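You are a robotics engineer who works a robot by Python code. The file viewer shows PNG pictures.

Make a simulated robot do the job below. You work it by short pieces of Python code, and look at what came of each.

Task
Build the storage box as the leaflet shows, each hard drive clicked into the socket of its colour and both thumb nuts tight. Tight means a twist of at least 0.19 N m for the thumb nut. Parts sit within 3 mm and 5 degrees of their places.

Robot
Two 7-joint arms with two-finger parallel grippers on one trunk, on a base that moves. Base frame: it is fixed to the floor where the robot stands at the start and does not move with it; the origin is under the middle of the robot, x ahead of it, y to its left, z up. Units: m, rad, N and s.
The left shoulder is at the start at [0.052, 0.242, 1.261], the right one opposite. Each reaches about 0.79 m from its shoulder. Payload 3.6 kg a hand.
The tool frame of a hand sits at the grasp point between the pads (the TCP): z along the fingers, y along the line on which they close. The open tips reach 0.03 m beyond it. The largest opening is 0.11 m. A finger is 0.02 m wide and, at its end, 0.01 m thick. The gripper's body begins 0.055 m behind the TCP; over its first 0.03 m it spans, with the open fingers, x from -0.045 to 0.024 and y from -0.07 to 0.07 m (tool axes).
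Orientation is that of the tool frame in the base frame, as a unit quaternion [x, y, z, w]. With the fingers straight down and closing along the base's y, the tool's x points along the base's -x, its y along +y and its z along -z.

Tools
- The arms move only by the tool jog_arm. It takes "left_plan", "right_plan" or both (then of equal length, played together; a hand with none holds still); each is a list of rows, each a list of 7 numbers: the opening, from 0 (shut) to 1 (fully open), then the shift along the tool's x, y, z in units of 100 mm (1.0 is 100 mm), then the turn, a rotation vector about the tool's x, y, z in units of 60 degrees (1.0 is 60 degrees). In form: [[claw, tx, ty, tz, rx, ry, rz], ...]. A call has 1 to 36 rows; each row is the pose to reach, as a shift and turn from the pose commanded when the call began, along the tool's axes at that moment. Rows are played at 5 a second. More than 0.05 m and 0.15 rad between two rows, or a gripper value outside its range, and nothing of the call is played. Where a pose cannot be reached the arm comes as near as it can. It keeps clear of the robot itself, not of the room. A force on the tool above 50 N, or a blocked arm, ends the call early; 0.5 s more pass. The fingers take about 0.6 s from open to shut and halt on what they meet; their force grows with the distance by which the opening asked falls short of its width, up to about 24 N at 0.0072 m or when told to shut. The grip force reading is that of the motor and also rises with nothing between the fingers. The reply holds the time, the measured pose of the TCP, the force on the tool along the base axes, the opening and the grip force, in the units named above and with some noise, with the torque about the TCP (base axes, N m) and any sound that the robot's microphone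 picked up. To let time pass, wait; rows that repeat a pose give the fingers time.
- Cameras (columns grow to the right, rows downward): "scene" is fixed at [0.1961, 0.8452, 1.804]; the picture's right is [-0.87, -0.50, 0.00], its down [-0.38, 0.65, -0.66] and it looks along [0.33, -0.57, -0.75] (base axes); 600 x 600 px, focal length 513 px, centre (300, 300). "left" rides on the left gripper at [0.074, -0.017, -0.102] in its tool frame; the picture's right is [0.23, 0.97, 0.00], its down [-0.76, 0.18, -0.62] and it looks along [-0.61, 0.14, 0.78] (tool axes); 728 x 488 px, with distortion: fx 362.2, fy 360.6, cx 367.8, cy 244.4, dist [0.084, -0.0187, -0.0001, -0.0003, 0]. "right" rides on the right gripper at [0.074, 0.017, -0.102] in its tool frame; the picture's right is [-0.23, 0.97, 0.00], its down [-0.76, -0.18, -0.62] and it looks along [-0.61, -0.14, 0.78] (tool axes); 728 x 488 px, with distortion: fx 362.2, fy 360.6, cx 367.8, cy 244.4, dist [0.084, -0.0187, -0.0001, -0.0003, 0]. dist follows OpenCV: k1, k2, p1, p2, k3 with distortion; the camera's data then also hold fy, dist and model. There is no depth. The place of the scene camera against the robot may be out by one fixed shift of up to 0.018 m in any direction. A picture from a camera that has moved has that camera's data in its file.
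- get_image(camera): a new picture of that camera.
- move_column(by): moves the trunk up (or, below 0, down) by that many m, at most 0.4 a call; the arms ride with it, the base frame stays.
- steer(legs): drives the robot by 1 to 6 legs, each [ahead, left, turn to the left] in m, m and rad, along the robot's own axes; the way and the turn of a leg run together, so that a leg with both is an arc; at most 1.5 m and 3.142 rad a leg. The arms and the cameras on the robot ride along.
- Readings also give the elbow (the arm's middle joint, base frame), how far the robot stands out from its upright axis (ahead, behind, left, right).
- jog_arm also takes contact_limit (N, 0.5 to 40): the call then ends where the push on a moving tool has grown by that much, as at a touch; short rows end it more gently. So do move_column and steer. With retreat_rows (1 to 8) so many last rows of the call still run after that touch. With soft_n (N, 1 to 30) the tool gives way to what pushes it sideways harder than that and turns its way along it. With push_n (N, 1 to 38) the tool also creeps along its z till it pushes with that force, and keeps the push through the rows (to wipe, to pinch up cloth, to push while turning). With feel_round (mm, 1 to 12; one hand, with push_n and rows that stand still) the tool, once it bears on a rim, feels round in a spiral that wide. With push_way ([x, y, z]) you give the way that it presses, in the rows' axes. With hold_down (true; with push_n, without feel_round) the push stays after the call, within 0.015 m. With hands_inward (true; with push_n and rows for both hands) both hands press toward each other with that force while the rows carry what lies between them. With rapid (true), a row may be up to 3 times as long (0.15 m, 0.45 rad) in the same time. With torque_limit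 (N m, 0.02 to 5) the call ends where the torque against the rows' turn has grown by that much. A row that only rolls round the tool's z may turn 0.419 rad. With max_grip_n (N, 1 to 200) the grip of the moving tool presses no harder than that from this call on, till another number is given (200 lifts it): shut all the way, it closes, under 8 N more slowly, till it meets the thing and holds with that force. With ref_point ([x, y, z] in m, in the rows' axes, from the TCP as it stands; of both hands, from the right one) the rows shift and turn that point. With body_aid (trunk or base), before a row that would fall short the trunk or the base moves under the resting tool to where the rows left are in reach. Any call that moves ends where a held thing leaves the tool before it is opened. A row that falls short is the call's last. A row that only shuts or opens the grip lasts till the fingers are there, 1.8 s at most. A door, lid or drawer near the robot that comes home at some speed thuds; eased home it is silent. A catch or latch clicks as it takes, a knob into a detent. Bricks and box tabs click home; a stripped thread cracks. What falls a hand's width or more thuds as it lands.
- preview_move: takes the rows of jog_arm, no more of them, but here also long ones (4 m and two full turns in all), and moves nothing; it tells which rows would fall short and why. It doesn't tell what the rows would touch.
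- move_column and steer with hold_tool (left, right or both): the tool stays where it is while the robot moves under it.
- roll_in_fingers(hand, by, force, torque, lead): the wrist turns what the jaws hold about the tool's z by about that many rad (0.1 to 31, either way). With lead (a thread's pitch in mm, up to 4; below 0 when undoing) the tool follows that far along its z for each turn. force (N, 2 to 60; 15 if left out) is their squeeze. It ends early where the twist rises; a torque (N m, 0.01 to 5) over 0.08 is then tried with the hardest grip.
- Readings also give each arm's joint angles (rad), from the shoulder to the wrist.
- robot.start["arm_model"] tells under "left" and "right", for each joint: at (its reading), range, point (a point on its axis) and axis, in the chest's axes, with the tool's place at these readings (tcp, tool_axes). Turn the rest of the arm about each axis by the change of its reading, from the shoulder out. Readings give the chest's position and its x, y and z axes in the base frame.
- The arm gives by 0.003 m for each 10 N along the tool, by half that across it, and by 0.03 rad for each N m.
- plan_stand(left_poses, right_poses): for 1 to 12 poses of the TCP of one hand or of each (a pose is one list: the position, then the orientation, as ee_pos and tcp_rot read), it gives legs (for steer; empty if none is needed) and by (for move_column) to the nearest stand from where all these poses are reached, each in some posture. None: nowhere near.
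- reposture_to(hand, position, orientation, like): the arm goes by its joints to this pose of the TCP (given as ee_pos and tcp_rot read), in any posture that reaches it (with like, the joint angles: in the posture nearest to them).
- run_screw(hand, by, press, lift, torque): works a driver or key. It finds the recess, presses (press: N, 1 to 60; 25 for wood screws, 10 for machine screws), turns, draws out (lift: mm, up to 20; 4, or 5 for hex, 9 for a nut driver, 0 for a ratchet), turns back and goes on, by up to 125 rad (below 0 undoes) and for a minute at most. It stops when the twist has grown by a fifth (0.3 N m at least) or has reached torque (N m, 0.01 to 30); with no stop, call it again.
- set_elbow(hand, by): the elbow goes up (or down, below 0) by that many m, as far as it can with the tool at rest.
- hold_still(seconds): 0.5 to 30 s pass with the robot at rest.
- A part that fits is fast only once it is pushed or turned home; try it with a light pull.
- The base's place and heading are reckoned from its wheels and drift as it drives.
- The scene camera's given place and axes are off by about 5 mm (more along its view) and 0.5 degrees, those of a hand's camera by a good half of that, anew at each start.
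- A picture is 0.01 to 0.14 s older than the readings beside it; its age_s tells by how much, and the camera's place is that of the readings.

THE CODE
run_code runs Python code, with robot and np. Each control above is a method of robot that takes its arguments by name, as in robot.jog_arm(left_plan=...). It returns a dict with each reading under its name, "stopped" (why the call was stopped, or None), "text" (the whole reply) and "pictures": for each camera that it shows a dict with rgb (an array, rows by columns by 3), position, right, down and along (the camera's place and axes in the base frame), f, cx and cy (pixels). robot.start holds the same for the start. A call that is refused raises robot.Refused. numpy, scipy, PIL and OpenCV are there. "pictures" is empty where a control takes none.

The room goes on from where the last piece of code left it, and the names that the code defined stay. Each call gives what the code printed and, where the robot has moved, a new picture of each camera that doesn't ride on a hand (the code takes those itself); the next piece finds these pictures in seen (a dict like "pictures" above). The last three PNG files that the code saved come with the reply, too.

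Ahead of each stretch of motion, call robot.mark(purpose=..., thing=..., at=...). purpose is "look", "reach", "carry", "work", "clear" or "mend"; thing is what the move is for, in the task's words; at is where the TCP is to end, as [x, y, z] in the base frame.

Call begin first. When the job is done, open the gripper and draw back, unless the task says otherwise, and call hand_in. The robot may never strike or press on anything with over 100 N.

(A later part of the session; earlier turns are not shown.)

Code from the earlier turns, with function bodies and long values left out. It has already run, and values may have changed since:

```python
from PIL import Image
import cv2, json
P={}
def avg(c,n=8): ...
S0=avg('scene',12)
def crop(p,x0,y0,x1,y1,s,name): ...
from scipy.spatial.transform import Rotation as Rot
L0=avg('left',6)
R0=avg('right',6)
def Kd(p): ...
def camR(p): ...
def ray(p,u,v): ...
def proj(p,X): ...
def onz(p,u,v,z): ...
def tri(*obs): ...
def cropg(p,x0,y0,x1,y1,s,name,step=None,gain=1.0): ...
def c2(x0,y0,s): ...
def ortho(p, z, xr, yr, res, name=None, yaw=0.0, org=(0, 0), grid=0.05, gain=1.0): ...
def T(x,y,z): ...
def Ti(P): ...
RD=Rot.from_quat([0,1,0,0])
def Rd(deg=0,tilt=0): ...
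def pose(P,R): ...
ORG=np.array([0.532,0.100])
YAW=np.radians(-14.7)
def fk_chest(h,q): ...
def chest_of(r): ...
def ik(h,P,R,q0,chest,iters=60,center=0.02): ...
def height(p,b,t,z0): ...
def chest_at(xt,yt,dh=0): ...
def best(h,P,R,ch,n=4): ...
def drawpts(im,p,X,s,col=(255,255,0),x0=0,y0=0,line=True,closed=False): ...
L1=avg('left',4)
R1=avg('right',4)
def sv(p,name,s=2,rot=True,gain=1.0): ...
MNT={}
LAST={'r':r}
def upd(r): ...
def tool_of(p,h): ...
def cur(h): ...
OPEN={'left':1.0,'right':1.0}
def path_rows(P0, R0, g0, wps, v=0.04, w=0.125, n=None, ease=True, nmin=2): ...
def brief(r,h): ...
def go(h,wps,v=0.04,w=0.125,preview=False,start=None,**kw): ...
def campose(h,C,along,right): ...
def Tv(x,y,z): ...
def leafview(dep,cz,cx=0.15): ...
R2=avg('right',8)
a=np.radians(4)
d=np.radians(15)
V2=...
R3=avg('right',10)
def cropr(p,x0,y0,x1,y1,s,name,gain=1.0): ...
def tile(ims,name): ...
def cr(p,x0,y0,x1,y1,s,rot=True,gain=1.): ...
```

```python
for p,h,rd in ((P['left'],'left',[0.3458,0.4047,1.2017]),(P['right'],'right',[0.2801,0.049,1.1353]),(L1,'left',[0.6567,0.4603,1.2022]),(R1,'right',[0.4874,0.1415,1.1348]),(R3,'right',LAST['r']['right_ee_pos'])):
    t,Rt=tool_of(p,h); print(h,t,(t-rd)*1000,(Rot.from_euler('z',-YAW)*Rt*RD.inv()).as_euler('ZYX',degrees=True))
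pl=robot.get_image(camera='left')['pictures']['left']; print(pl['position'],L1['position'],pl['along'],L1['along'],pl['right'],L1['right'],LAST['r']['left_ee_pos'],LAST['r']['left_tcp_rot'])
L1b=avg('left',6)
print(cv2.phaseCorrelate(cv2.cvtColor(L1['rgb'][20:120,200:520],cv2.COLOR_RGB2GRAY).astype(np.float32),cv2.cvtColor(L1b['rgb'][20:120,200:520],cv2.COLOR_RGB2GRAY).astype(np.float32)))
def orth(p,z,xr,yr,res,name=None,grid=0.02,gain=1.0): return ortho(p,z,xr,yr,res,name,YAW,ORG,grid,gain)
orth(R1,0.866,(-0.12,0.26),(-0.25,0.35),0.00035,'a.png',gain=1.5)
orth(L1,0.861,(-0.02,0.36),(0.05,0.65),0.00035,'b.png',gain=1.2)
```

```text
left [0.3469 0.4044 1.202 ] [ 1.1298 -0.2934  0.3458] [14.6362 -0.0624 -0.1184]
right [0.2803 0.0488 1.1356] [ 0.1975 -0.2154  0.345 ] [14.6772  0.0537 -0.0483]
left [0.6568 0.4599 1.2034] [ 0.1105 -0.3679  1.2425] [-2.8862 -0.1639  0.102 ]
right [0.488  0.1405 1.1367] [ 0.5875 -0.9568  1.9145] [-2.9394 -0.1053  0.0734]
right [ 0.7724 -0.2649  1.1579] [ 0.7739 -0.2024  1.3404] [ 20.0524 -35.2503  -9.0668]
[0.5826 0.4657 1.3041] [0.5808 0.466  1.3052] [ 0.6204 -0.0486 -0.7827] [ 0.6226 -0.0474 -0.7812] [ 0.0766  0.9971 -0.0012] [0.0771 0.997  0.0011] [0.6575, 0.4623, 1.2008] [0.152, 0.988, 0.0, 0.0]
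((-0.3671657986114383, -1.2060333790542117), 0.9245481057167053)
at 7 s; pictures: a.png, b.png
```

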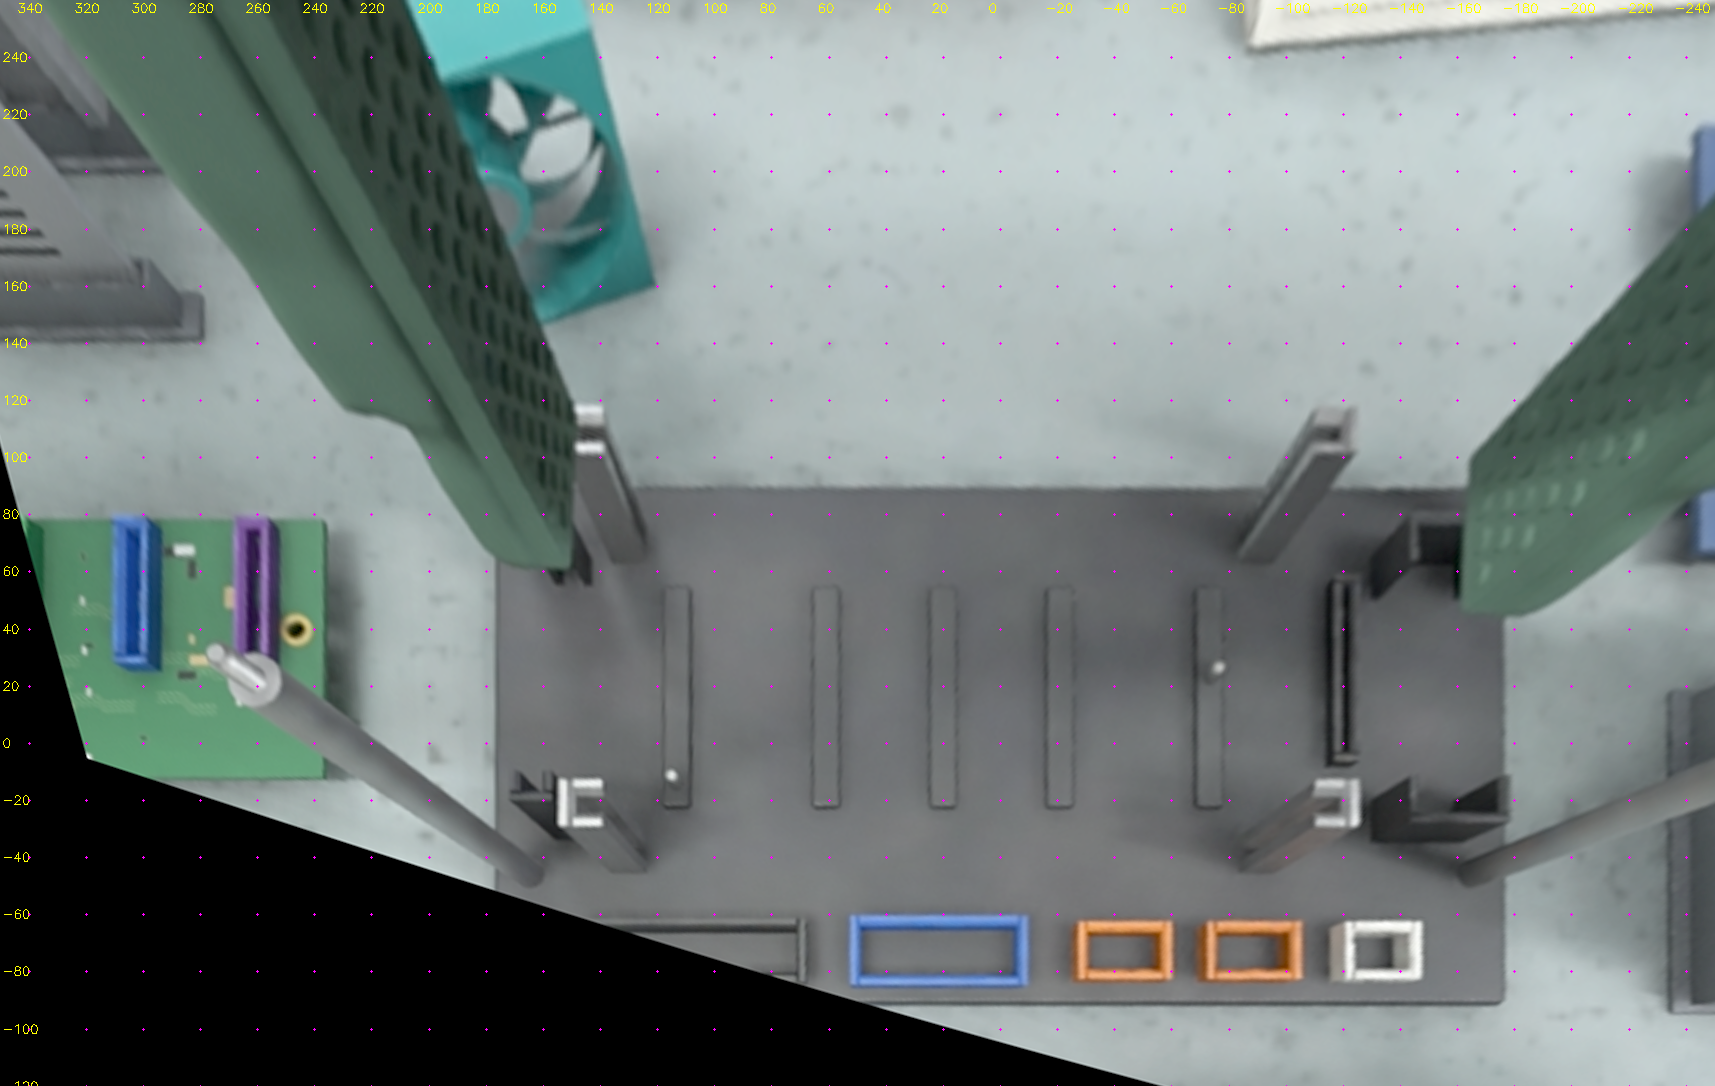

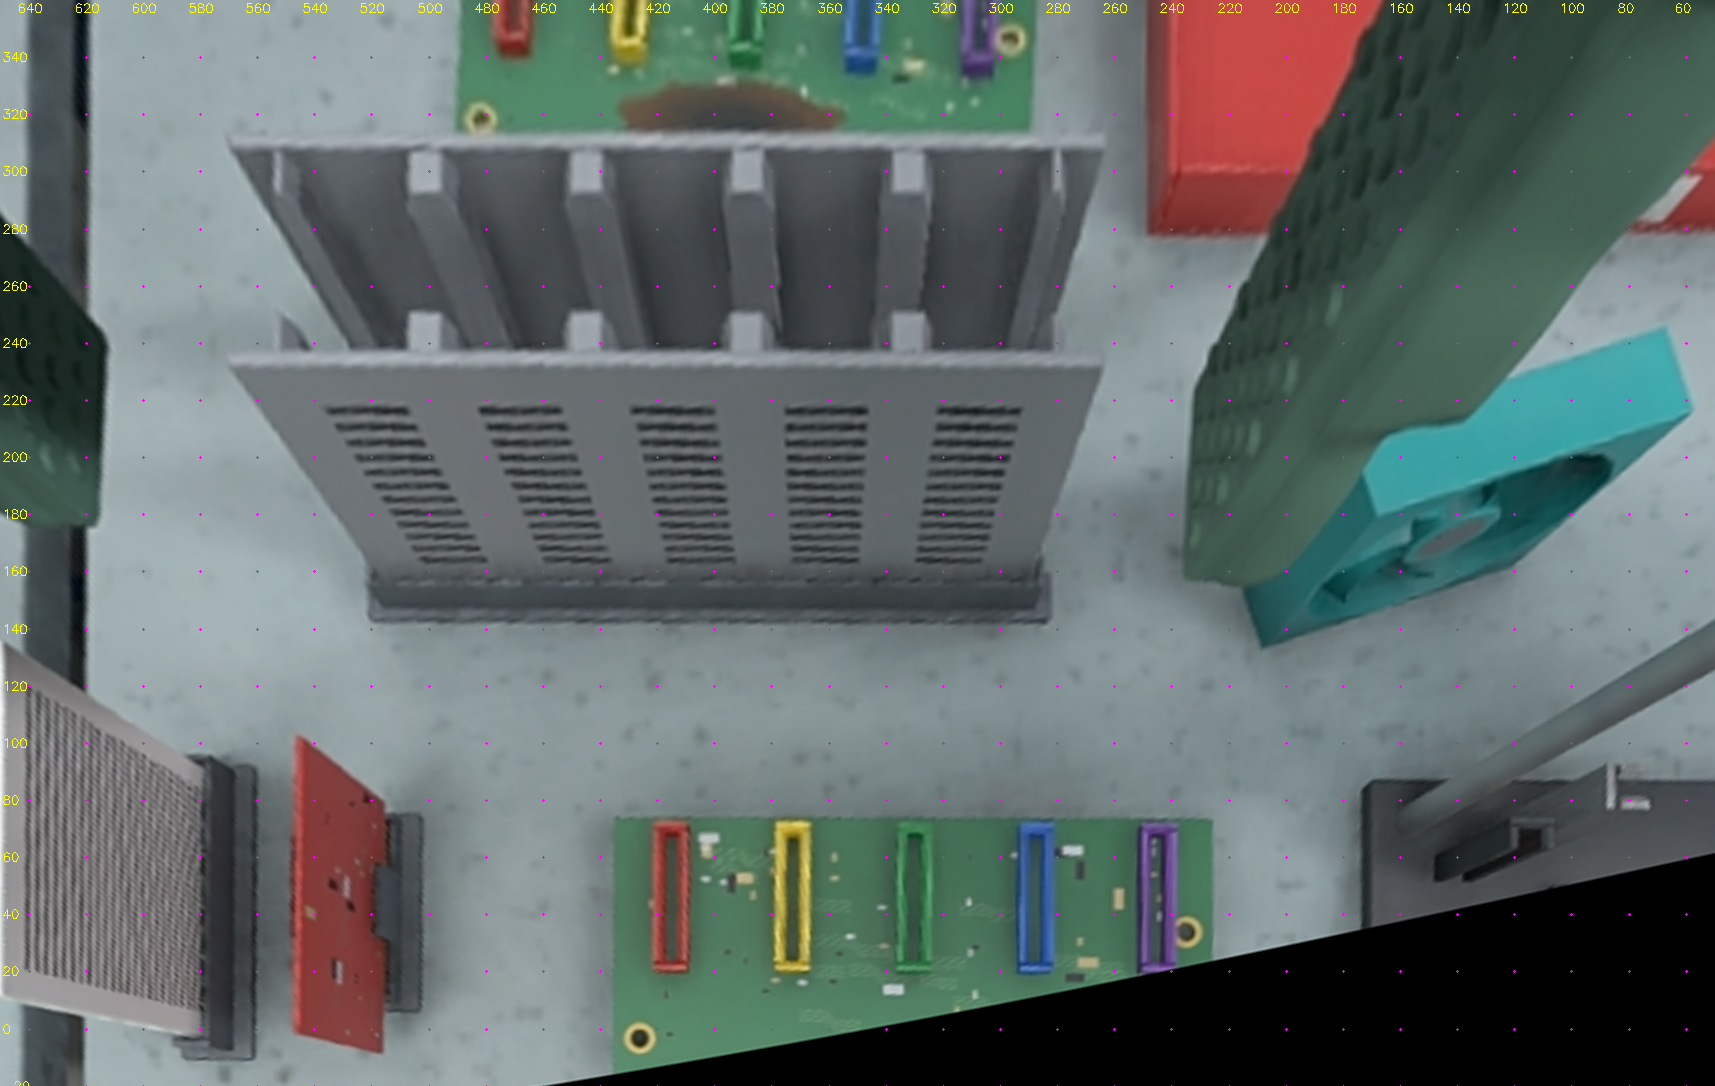

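```python
def toolcam(p,h,M=None):
    Rm,tm=M or MNT[h]; q=dict(p); q['position']=tm; q['right'],q['down'],q['along']=Rm[:,0],Rm[:,1],Rm[:,2]; return q
def onplane(p,u,v,ax,val):
    o,r=ray(p,u,v); return o+r*(val-o[ax])/r[ax]
tc=toolcam(R2,'right')
fr=lambda X,Y:(727.5-X/2.5,487.5-Y/2.5)
for nm,(X,Y) in dict(c1=(160,558),c2=(1588,330),b1=(228,447),b2=(582,402),b3=(1285,297),b4=(1547,254),e1=(0,272),e2=(1712,62)).items():
    print(nm,onplane(tc,*fr(X,Y),0,0.024)*1000)
# side view of the hands from the scene camera
t,Rt=tool_of(P['right'],'right')
tile([cr(S0,430,130,560,300,7,False,1.3),cr(S0,310,240,460,400,7,False,1.3)],'a.png')
cropg(R2,280,150,450,320,7,'b.png',gain=2.2)
cropg(L1,60,110,300,300,6,'c.png',gain=1.6)
```

```text
c1 [ 24.      54.0525 -56.4707]
c2 [ 24.     -50.9029 -56.8827]
b1 [ 24.      46.0662 -64.3698]
b2 [ 24.      26.0503 -64.4331]
b3 [ 24.     -22.5441 -64.6459]
b4 [ 24.     -42.4461 -64.6749]
e1 [ 24.      49.4836 -75.9373]
e2 [ 24.     -45.6823 -76.5922]
at 7 s; pictures: a.png, b.png, c.png
```

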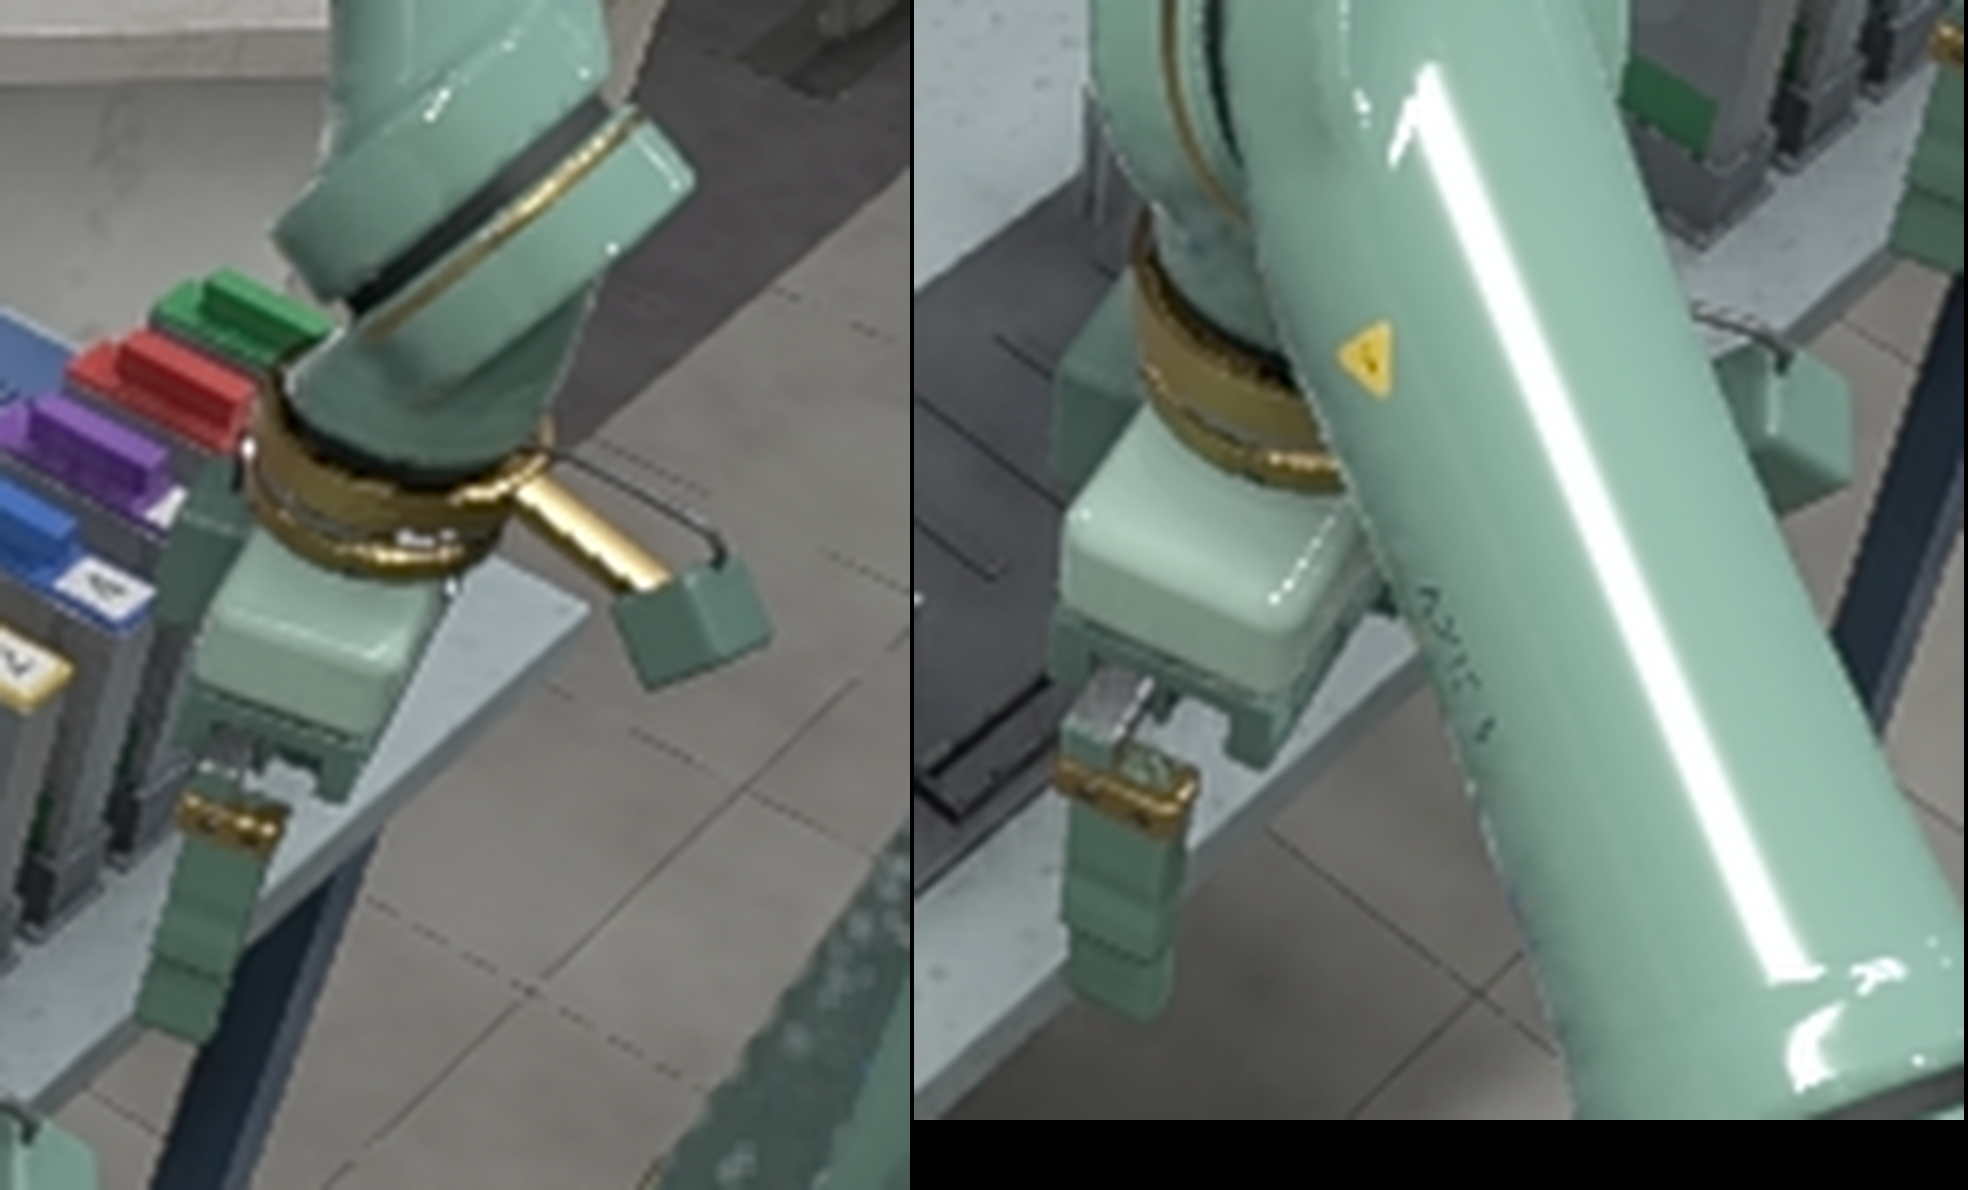

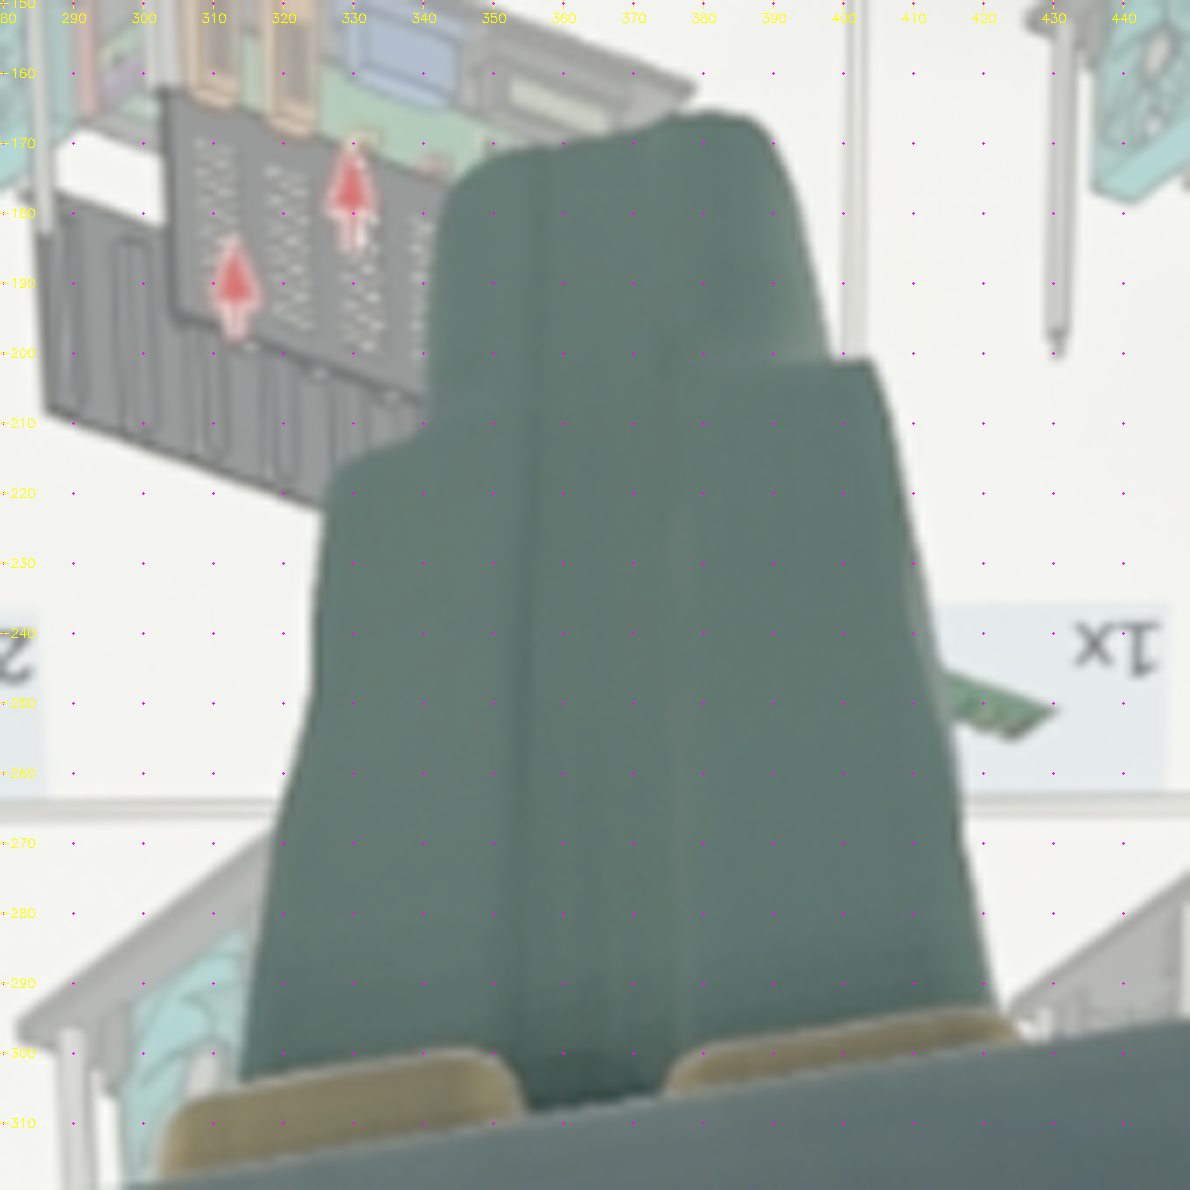

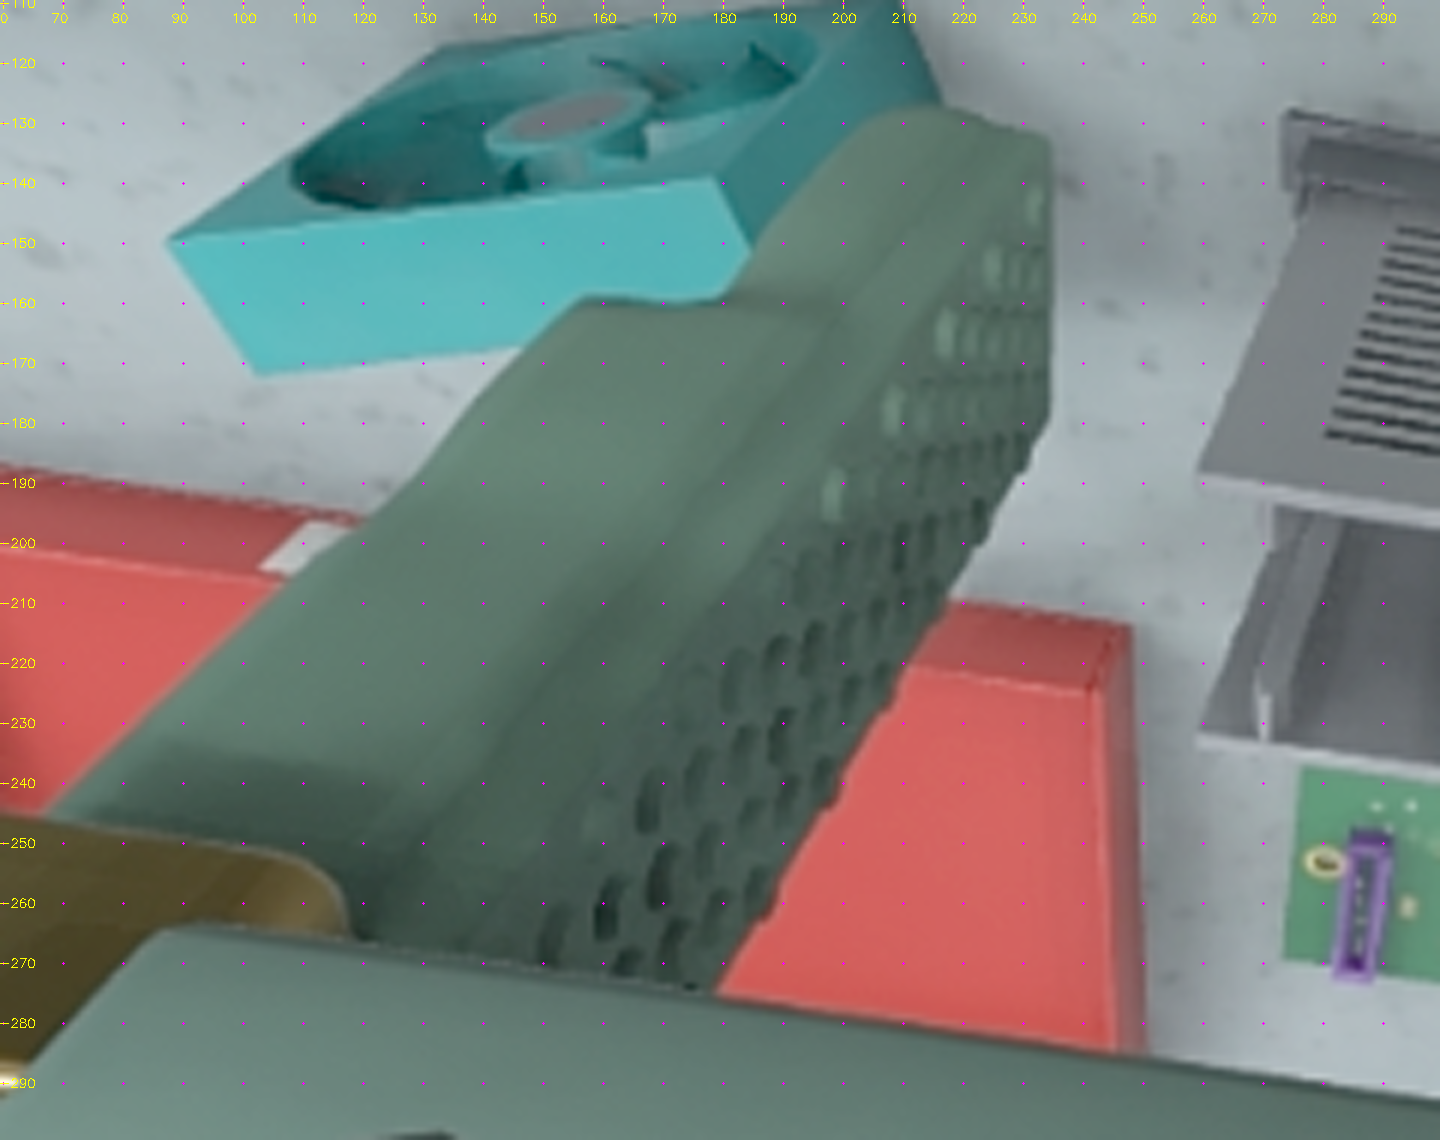

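```python
g=c2(280,150,7)
for nm,(X,Y) in dict(tipL=(450,190),tipM=(600,140),tipR=(770,130),sL0=(428,432),sL1=(330,468),sR0=(830,358),sR1=(875,358),mL=(312,690),mR=(945,670),rL=(240,1080),rR=(998,1005),padL=(532,700),padR=(680,680),gL=(160,1150),gR=(1020,1030)).items():
    print(nm,onplane(tc,*g(X,Y),0,0.01)*1000)
tl=toolcam(L1,'left')
for nm,(u,v) in dict(b1=(123.5,311.5),b2=(273,329.5),b3=(569,372.5),b4=(679,389.5)).items(): print(nm,onplane(tl,u,v,0,0.024)*1000)
g=c2(60,110,6)
for nm,uv in dict(f1=g(1050,140),f2=g(1050,415),f3=(515.5,194),f4=(495.5,230)).items(): print(nm,onplane(tl,*uv,1,-0.055 if nm<'f3' else 0.055)*1000)
# fan
for z in (0.950,0.953,0.956):
    print(z,[ (Ti(onz(L1,*g(*q),z))*1000).round(1) for q in ((165,240),(715,175),(257,376))])
print((Ti(onz(L1,*g(443,45),0.861))*1000).round(1),(Ti(onz(L1,209,109,0.861))*1000).round(1))
```

```text
tipL [10.     -7.6642 26.6143]
tipM [10.      0.9898 28.8293]
tipR [10.     10.5957 25.6662]
sL0 [10.     -7.4586  1.7493]
sL1 [ 10.     -12.2889   0.237 ]
sR0 [10.     12.3415  1.2502]
sR1 [10.     14.4323  0.4675]
mL [ 10.     -11.4916 -17.1307]
mR [ 10.      15.3323 -23.4002]
rL [ 10.     -11.9721 -39.4333]
rR [ 10.      15.2649 -41.6753]
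padL [ 10.      -1.6311 -20.563 ]
padR [ 10.       4.6418 -21.0095]
gL [ 10.     -14.5804 -42.1726]
gR [ 10.      15.8494 -42.952 ]
b1 [ 24.     -42.8633 -64.3292]
b2 [ 24.     -21.0973 -64.1528]
b3 [ 24.      31.8093 -63.8543]
b4 [ 24.      53.5208 -63.6021]
f1 [  8.4906 -55.      37.637 ]
f2 [-11.8069 -55.      37.3699]
f3 [16.1051 55.     21.0144]
f4 [-1.2403 55.     20.562 ]
0.95 [array([163.4, 119.6, 950. ]), array([133.9, 208.1, 950. ]), array([187.3, 127.1, 950. ])]
0.953 [array([161.7, 121.7, 953. ]), array([132.4, 209.5, 953. ]), array([185.4, 129.1, 953. ])]
0.956 [array([159.9, 123.8, 956. ]), array([130.9, 210.8, 956. ]), array([183.4, 131.1, 956. ])]
[161.5 121.4 861. ] [134.1 208.4 861. ]
at 7 s; pictures: none, as the robot has not moved
```

```python
VIEWS=[]
def snap(h,n=6,tag=''):
    p=avg(h,n); p['hand']=h; p['tag']=tag; p['open']=OPEN[h]; p['rd']=(LAST['r'].get(h+'_ee_pos'),LAST['r'].get(h+'_tcp_rot')); VIEWS.append(p); return p
for p,h,tg in ((L1,'left','L1'),(L1b,'left','L1b'),(R1,'right','R1')):
    p['hand']=h;p['tag']=tg;p['open']=1.0;VIEWS.append(p)
tgt=T(0.159,0.170,1.07)
robot.mark(purpose='reach',thing='fan',at=T(0.159,0.168,0.96).tolist())
go('left',[(tgt,Rd(-72),0.6)])
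L2=snap('left',tag='L2'); sv(L2,'a.png',2.5,rot=False,gain=1.3)
```

```text
t=10.6 left T=[ 157.9964  169.7491 1069.3   ] ypr=[-72.1   0.2  -0.2] F=[0.5, 0.0, 0.6] M=[-0.03, -0.01, 0.01] w=0.0653 gf=0.1 q=[1.269, 0.646, -1.031, 1.731, 2.244, -2.45, 0.695] stopped=None
   >> left joints allow a turn about the tool's z of: [3.84, -2.618]
at 11 s; pictures: scene, a.png
```

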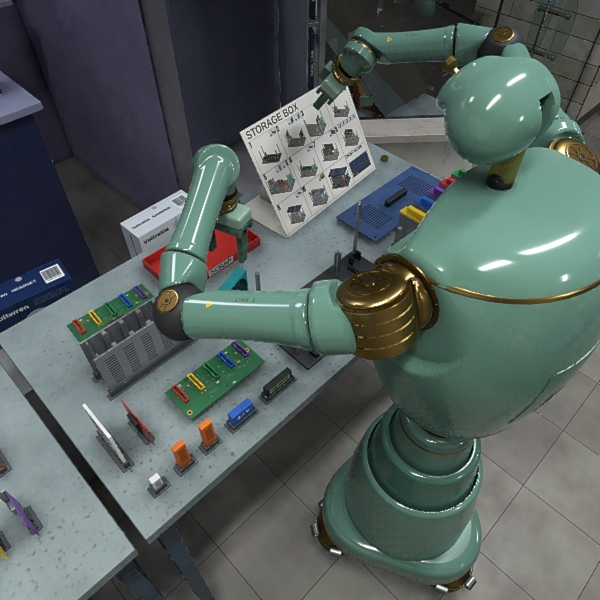

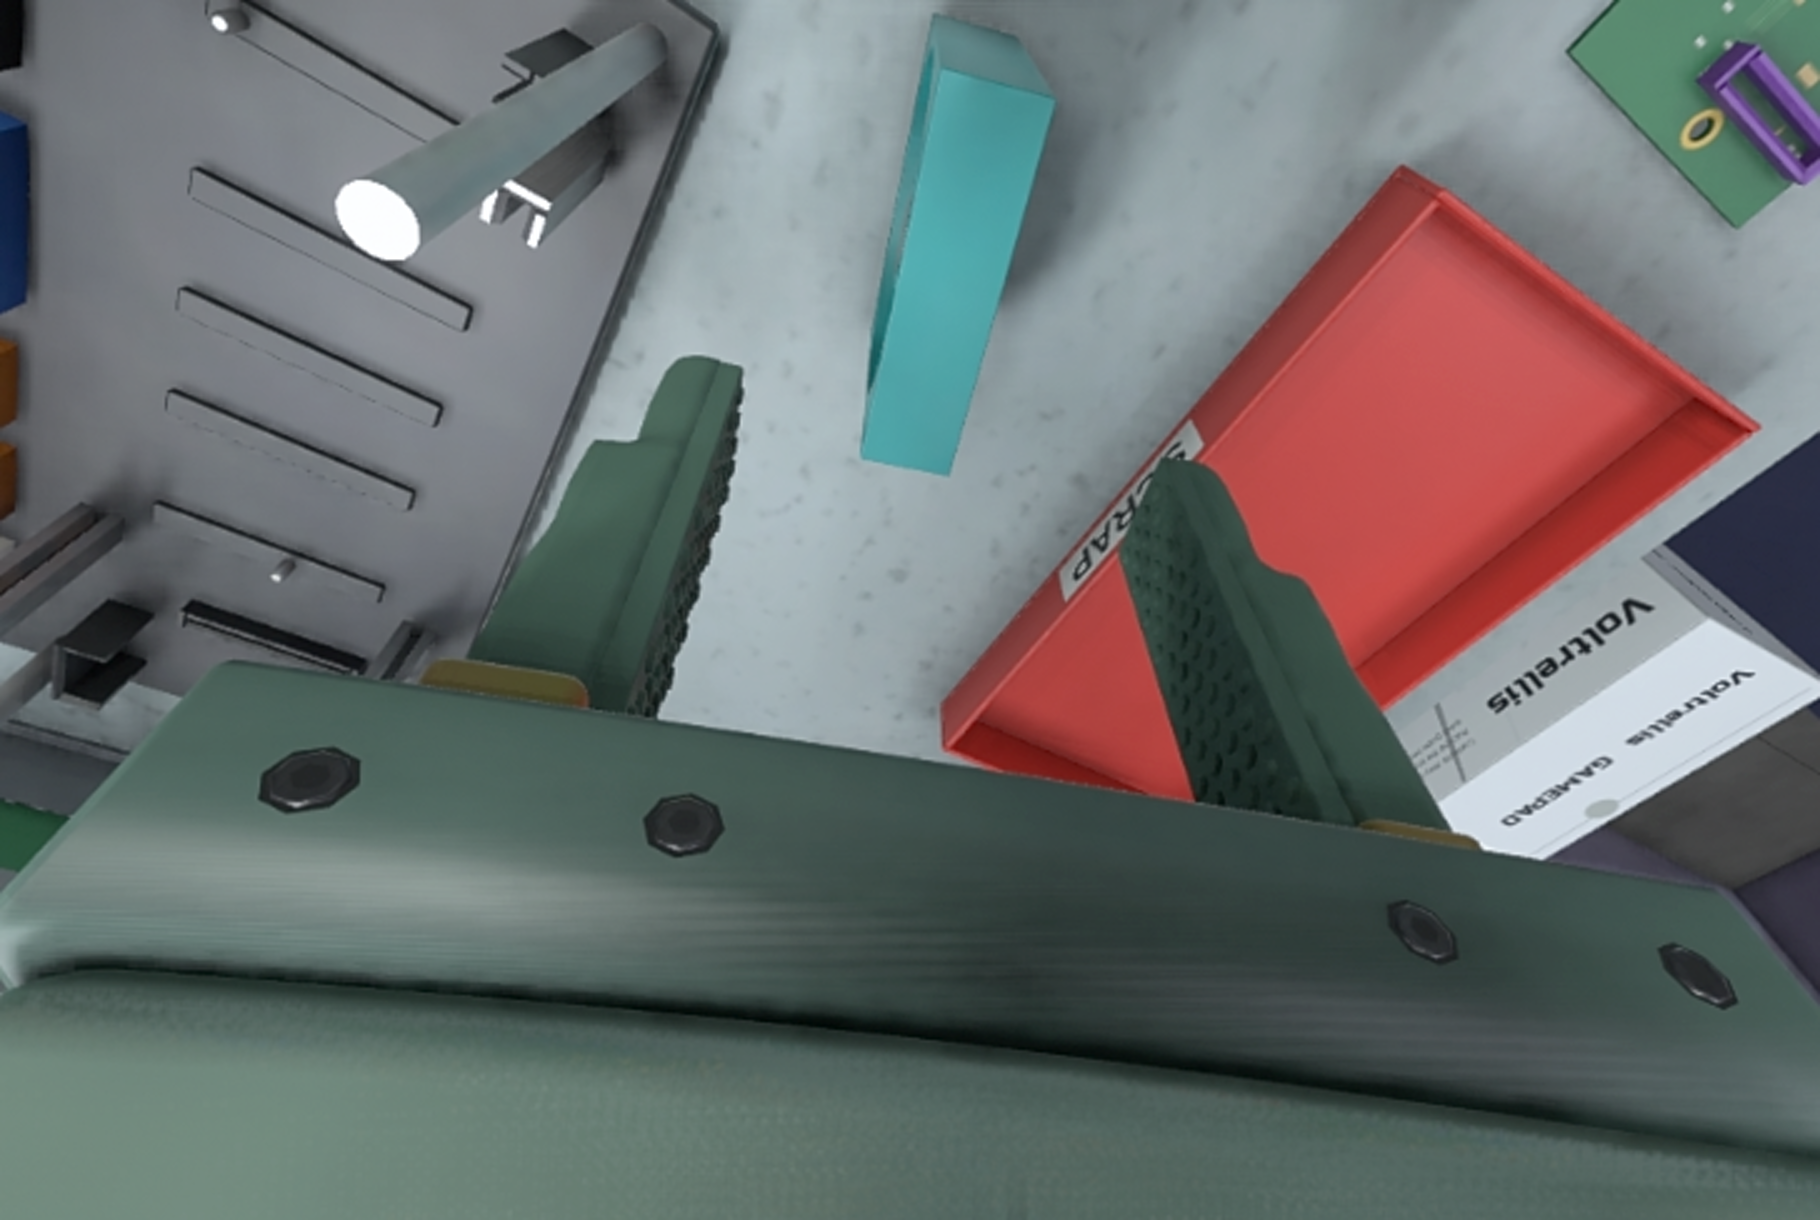

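```python
from scipy.optimize import least_squares
CAL={'left':np.zeros(6),'right':np.zeros(6),'zt':0.861}
def mount(h,c=None):
    c=CAL[h] if c is None else c
    return Rot.from_rotvec(c[3:]).as_matrix()@MNT[h][0], MNT[h][1]+c[:3]
def fix(p,c=None,dv=None):
    h=p['hand']
    if 'tool' not in p: p['tool']=tool_of(p,h)
    t,Rt=p['tool']; dv=p.get('dv',np.zeros(6)) if dv is None else dv
    Rt=Rot.from_rotvec(dv[3:]).as_matrix()@Rt.as_matrix(); t=t+dv[:3]
    Rm,tm=mount(h,c); Rc=Rt@Rm
    q=dict(p); q['position']=t+Rt@tm; q['right'],q['down'],q['along']=Rc[:,0],Rc[:,1],Rc[:,2]; return q
def undist(p,uv):
    K,d=Kd(p); x=cv2.undistortPointsIter(np.array(uv,float).reshape(-1,1,2),K,d,None,None,(3,50,1e-9))[:,0]
    return np.c_[x,np.ones(len(x))]
def tabmask(p):
    im=cv2.GaussianBlur(p['rgb'],(0,0),1.2).astype(np.float32)
    r_,g_,b_=im[...,0],im[...,1],im[...,2]; m=im.mean(2)
    ok=(m>95)&((g_-r_)/m>0.035)&((g_-r_)/m<0.2)&(np.abs(b_-g_)/m<0.075)
    yy,xx=np.mgrid[:488,:728]
    lim=(263+(xx-88)*0.15) if p['hand']=='left' else (266+(662-xx)*0.16)
    ok&=yy<lim-3
    ok=cv2.morphologyEx(ok.astype(np.uint8),cv2.MORPH_CLOSE,np.ones((3,3),np.uint8))
    return cv2.erode(ok,np.ones((5,5),np.uint8))
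GX=(-0.14,0.5);GY=(-0.65,0.62);GR=0.0008
def tabortho(p):
    q=fix(p); xs=np.arange(GX[1],GX[0],-GR); ys=np.arange(GY[1],GY[0],-GR); YY,XX=np.meshgrid(ys,xs)
    c,s=np.cos(YAW),np.sin(YAW)
    Pw=np.stack([ORG[0]+c*XX-s*YY,ORG[1]+s*XX+c*YY,np.full_like(XX,CAL['zt'])],-1)
    cc=(Pw.reshape(-1,3)-q['position'])@camR(q)
    uv=proj(q,Pw.reshape(-1,3)).reshape(len(xs),len(ys),2).astype(np.float32)
    good=((cc[:,2]>0.03)&(np.hypot(cc[:,0],cc[:,1])<1.3*cc[:,2])).reshape(XX.shape)
    g=cv2.remap(cv2.cvtColor(p['rgb'],cv2.COLOR_RGB2GRAY).astype(np.float32),uv[...,0],uv[...,1],cv2.INTER_CUBIC)
    m=cv2.remap(tabmask(p),uv[...,0],uv[...,1],cv2.INTER_NEAREST)*good
    mf=m.astype(np.float32); lo=cv2.GaussianBlur(g*mf,(0,0),5)/(cv2.GaussianBlur(mf,(0,0),5)+1e-6)
    hp=cv2.GaussianBlur((g/(lo+1e-3)-1)*mf,(0,0),1.0)
    return hp,m,q
def match(a,b,oa,ob,W=18,S=14,thr=0.62):
    ha,ma,qa=oa;hb,mb,qb=ob; both=(ma&mb).astype(np.float32)
    fr_=cv2.blur(both,(2*W+1,2*W+1)); out=[]
    for i in range(W+S,ha.shape[0]-W-S,20):
        for j in range(W+S,ha.shape[1]-W-S,20):
            if fr_[i,j]<0.93: continue
            res=cv2.matchTemplate(hb[i-W-S:i+W+S+1,j-W-S:j+W+S+1],ha[i-W:i+W+1,j-W:j+W+1],cv2.TM_CCOEFF_NORMED)
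            k,l=np.unravel_index(res.argmax(),res.shape)
            if res[k,l]<thr or min(k,l)==0 or max(k,l)==2*S: continue
            dk=.5*(res[k-1,l]-res[k+1,l])/(res[k-1,l]-2*res[k,l]+res[k+1,l]); dl=.5*(res[k,l-1]-res[k,l+1])/(res[k,l-1]-2*res[k,l]+res[k,l+1])
            Pa=T(GX[1]-i*GR,GY[1]-j*GR,CAL['zt']); Pb=T(GX[1]-(i+k+dk-S)*GR,GY[1]-(j+l+dl-S)*GR,CAL['zt'])
            out.append(np.r_[proj(qa,Pa)[0],proj(qb,Pb)[0],res[k,l],(Ti(Pb)-Ti(Pa))[:2]*1000,Ti(Pa)[:2]*1000])
    return np.array(out).reshape(-1,9)
OO={p['tag']:tabortho(p) for p in VIEWS}
VD={p['tag']:p for p in VIEWS}
for a,b in (('L1','L1b'),('L1b','L2'),('L1','R1'),('L2','R1')):
    m=match(VD[a],VD[b],OO[a],OO[b]); print(a,b,len(m)); 
    if len(m): print(m[::max(1,len(m)//8),4:].round(2))
Image.fromarray(np.vstack([np.clip(128+OO[k][0]*900,0,255).astype(np.uint8)[100:700] for k in ('L1b','L2','R1')])).save('a.png')
```

```text
L1 L1b 186
[[  0.95  -1.58  -2.42 410.4  594.4 ]
 [  0.94  -1.28  -2.06 362.4  530.4 ]
 [  0.98  -1.23  -2.47 250.4  562.4 ]
 [  0.96  -0.44  -1.75 202.4   34.4 ]
 [  0.64   0.43  -0.9  170.4    2.4 ]
 [  0.93  -0.45  -1.8  122.4  514.4 ]
 [  0.94  -0.48  -1.71 106.4  498.4 ]
 [  0.92  -0.41  -1.73  90.4  466.4 ]
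 [  0.9    0.11  -1.67  -5.6  466.4 ]]
L1b L2 37
[[  0.66   3.89   4.04 250.4  258.4 ]
 [  0.85   2.72   6.09 250.4  -13.6 ]
 [  0.94   2.88   5.8  234.4    2.4 ]
 [  0.97   2.88   5.7  218.4    2.4 ]
 [  0.96   2.99   5.61 202.4    2.4 ]
 [  0.89   3.05   5.71 186.4    2.4 ]
 [  0.85   3.25   5.55 170.4   18.4 ]
 [  0.79   4.34   5.13 138.4  130.4 ]
 [  0.82   3.85   4.82 122.4  146.4 ]
 [  0.76   3.59   4.76 106.4  146.4 ]]
L1 R1 50
[[  0.68   0.18   1.99 250.4   18.4 ]
 [  0.95   0.75   2.23 234.4    2.4 ]
 [  0.95   0.92   1.6  202.4   34.4 ]
 [  0.85   1.19   1.96 186.4   18.4 ]
 [  0.76   1.45   1.63 170.4   18.4 ]
 [  0.66   1.86   0.17 138.4  114.4 ]
 [  0.92   1.78  -1.74 122.4  274.4 ]
 [  0.81   1.84  -2.32 106.4  306.4 ]
 [  0.73   2.31  -0.85  74.4  210.4 ]]
L2 R1 56
[[  0.92  -2.91  -3.2  250.4  114.4 ]
 [  0.93  -2.29  -1.87 250.4    2.4 ]
 [  0.73  -1.66  -2.96 234.4   66.4 ]
 [  0.85  -1.73  -1.29 234.4  -45.6 ]
 [  0.91  -1.51  -1.57 218.4  -29.6 ]
 [  0.91  -1.42  -1.37 202.4  -29.6 ]
 [  0.89  -1.41  -1.65 186.4  -13.6 ]
 [  0.89  -1.57  -2.17 170.4   18.4 ]]
at 11 s; pictures: a.png
```

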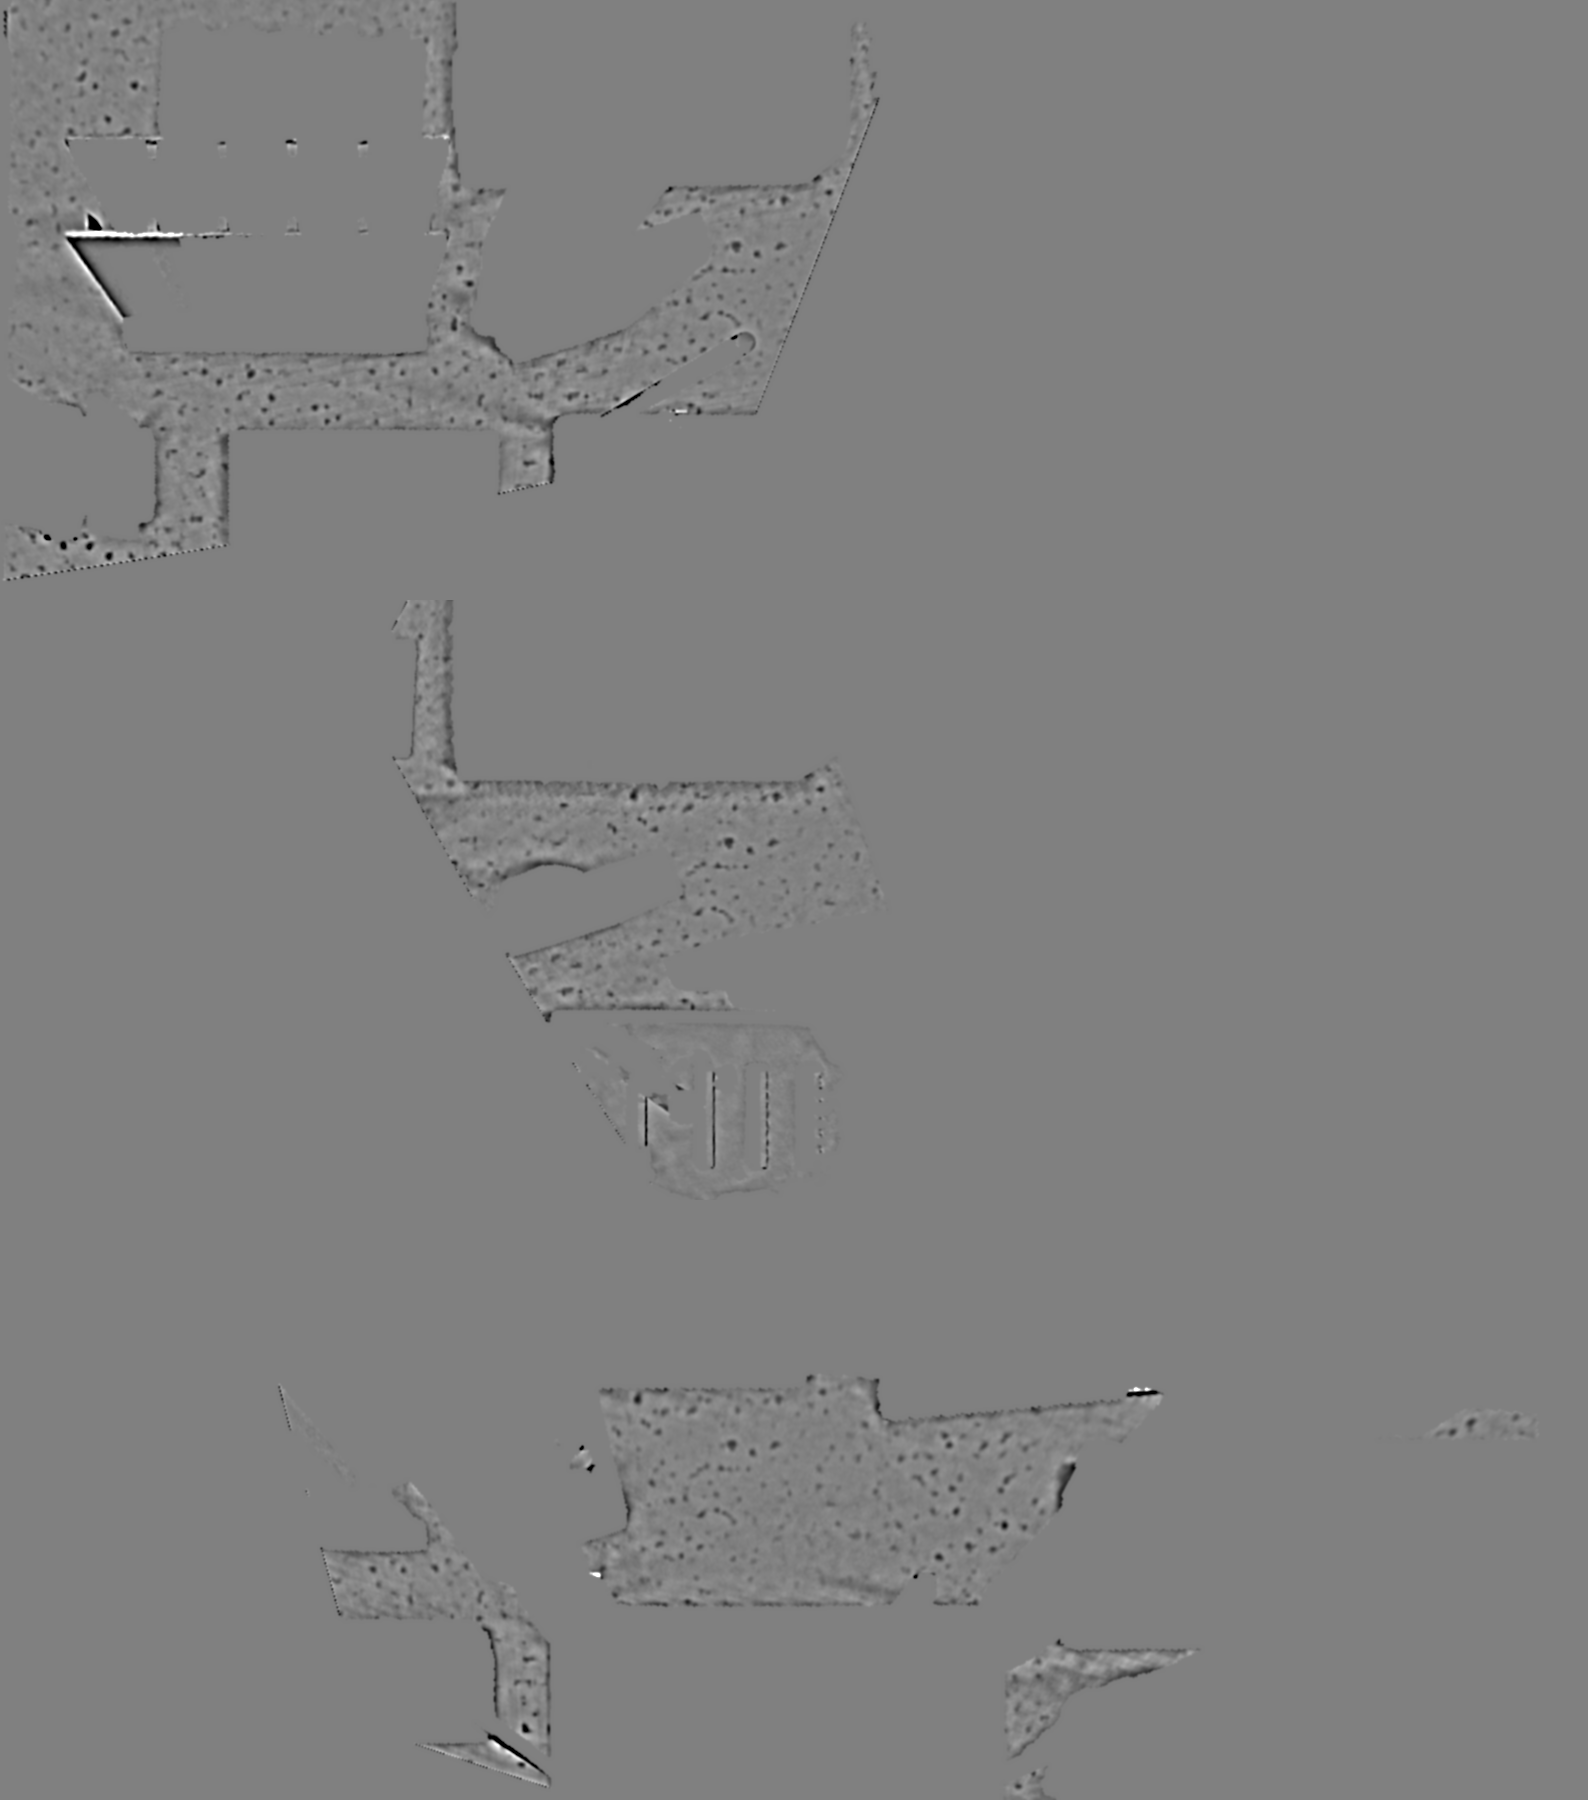

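```python
def crg(p,x0,y0,x1,y1,s,gain=1.0,step=10,marks=None):
    c=p['rgb'][y0:y1,x0:x1]
    if gain!=1.0: c=(255*(c/255.)**(1/gain)).astype(np.uint8)
    c=np.ascontiguousarray(cv2.resize(c,None,fx=s,fy=s,interpolation=cv2.INTER_CUBIC))
    for x in range(-(-x0//step)*step,x1,step):
        X=int((x-x0+.5)*s); cv2.line(c,(X,0),(X,6),(255,255,0),1); cv2.putText(c,str(x),(X-12,18),0,.4,(255,255,0),1)
        for y in range(-(-y0//step)*step,y1,step): cv2.circle(c,(X,int((y-y0+.5)*s)),1,(255,0,255),-1)
    for y in range(-(-y0//step)*step,y1,step):
        Y=int((y-y0+.5)*s); cv2.putText(c,str(y),(2,Y+4),0,.4,(255,255,0),1)
    return c
tile([crg(L1,195,120,245,200,9,1.5),crg(L1,485,185,535,265,9,1.8),crg(L2,255,135,305,215,9,1.5),crg(L2,440,175,490,255,9,1.8)],'a.png')
tile([crg(R1,210,190,260,270,9,1.5),crg(R1,500,125,550,205,9,1.8),crg(R0,210,190,260,270,9,1.5),crg(R0,500,125,550,205,9,1.8)],'b.png')
def bolt(p,u,v,r=26):
    g=p['rgb'][int(v)-r:int(v)+r,int(u)-r:int(u)+r].astype(np.float32)
    d=g[...,1]-0.5*(g[...,0]+g[...,2]); d=cv2.GaussianBlur(d,(0,0),0.7)
    gg=g[...,1]; bg=np.median(np.r_[d[0],d[-1],d[:,0],d[:,-1]])
    m=(d<0.5*bg).astype(np.uint8); n,lab=cv2.connectedComponents(m); m=(lab==lab[r,r])
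    cs,_=cv2.findContours(m.astype(np.uint8),cv2.RETR_EXTERNAL,cv2.CHAIN_APPROX_NONE); M_=cv2.moments(cv2.convexHull(cs[0]))
    return round(int(u)-r+M_['m10']/M_['m00'],2),round(int(v)-r+M_['m01']/M_['m00'],2),M_['m00']
for p in (L0,L1,L2): print([bolt(p,*b) for b in ((123.5,311.5),(273,329.5),(569,372.5),(679,389.5))])
for p in (R0,R1,R3): print([bolt(p,*b) for b in ((109,386),(214,368),(495,327),(636,308))])
```

```text
[(123.5, 311.6, 749.0), (272.88, 329.82, 569.0), (568.41, 372.52, 405.5), (678.46, 389.94, 373.0)]
[(123.61, 311.63, 754.5), (272.93, 329.83, 573.5), (568.56, 372.54, 420.5), (678.59, 389.98, 376.5)]
[(123.65, 311.59, 755.5), (272.96, 329.91, 574.5), (568.63, 372.74, 424.0), (678.65, 390.01, 379.5)]
[(108.47, 385.91, 323.5), (213.49, 368.47, 340.0), (494.39, 326.64, 484.0), (636.09, 308.64, 633.5)]
[(108.55, 385.83, 322.5), (213.51, 368.46, 342.0), (494.59, 326.81, 503.0), (636.06, 308.64, 630.0)]
[(108.45, 385.97, 324.5), (213.46, 368.44, 351.0), (494.44, 326.92, 508.5), (636.15, 308.79, 628.5)]
at 11 s; pictures: a.png, b.png
```

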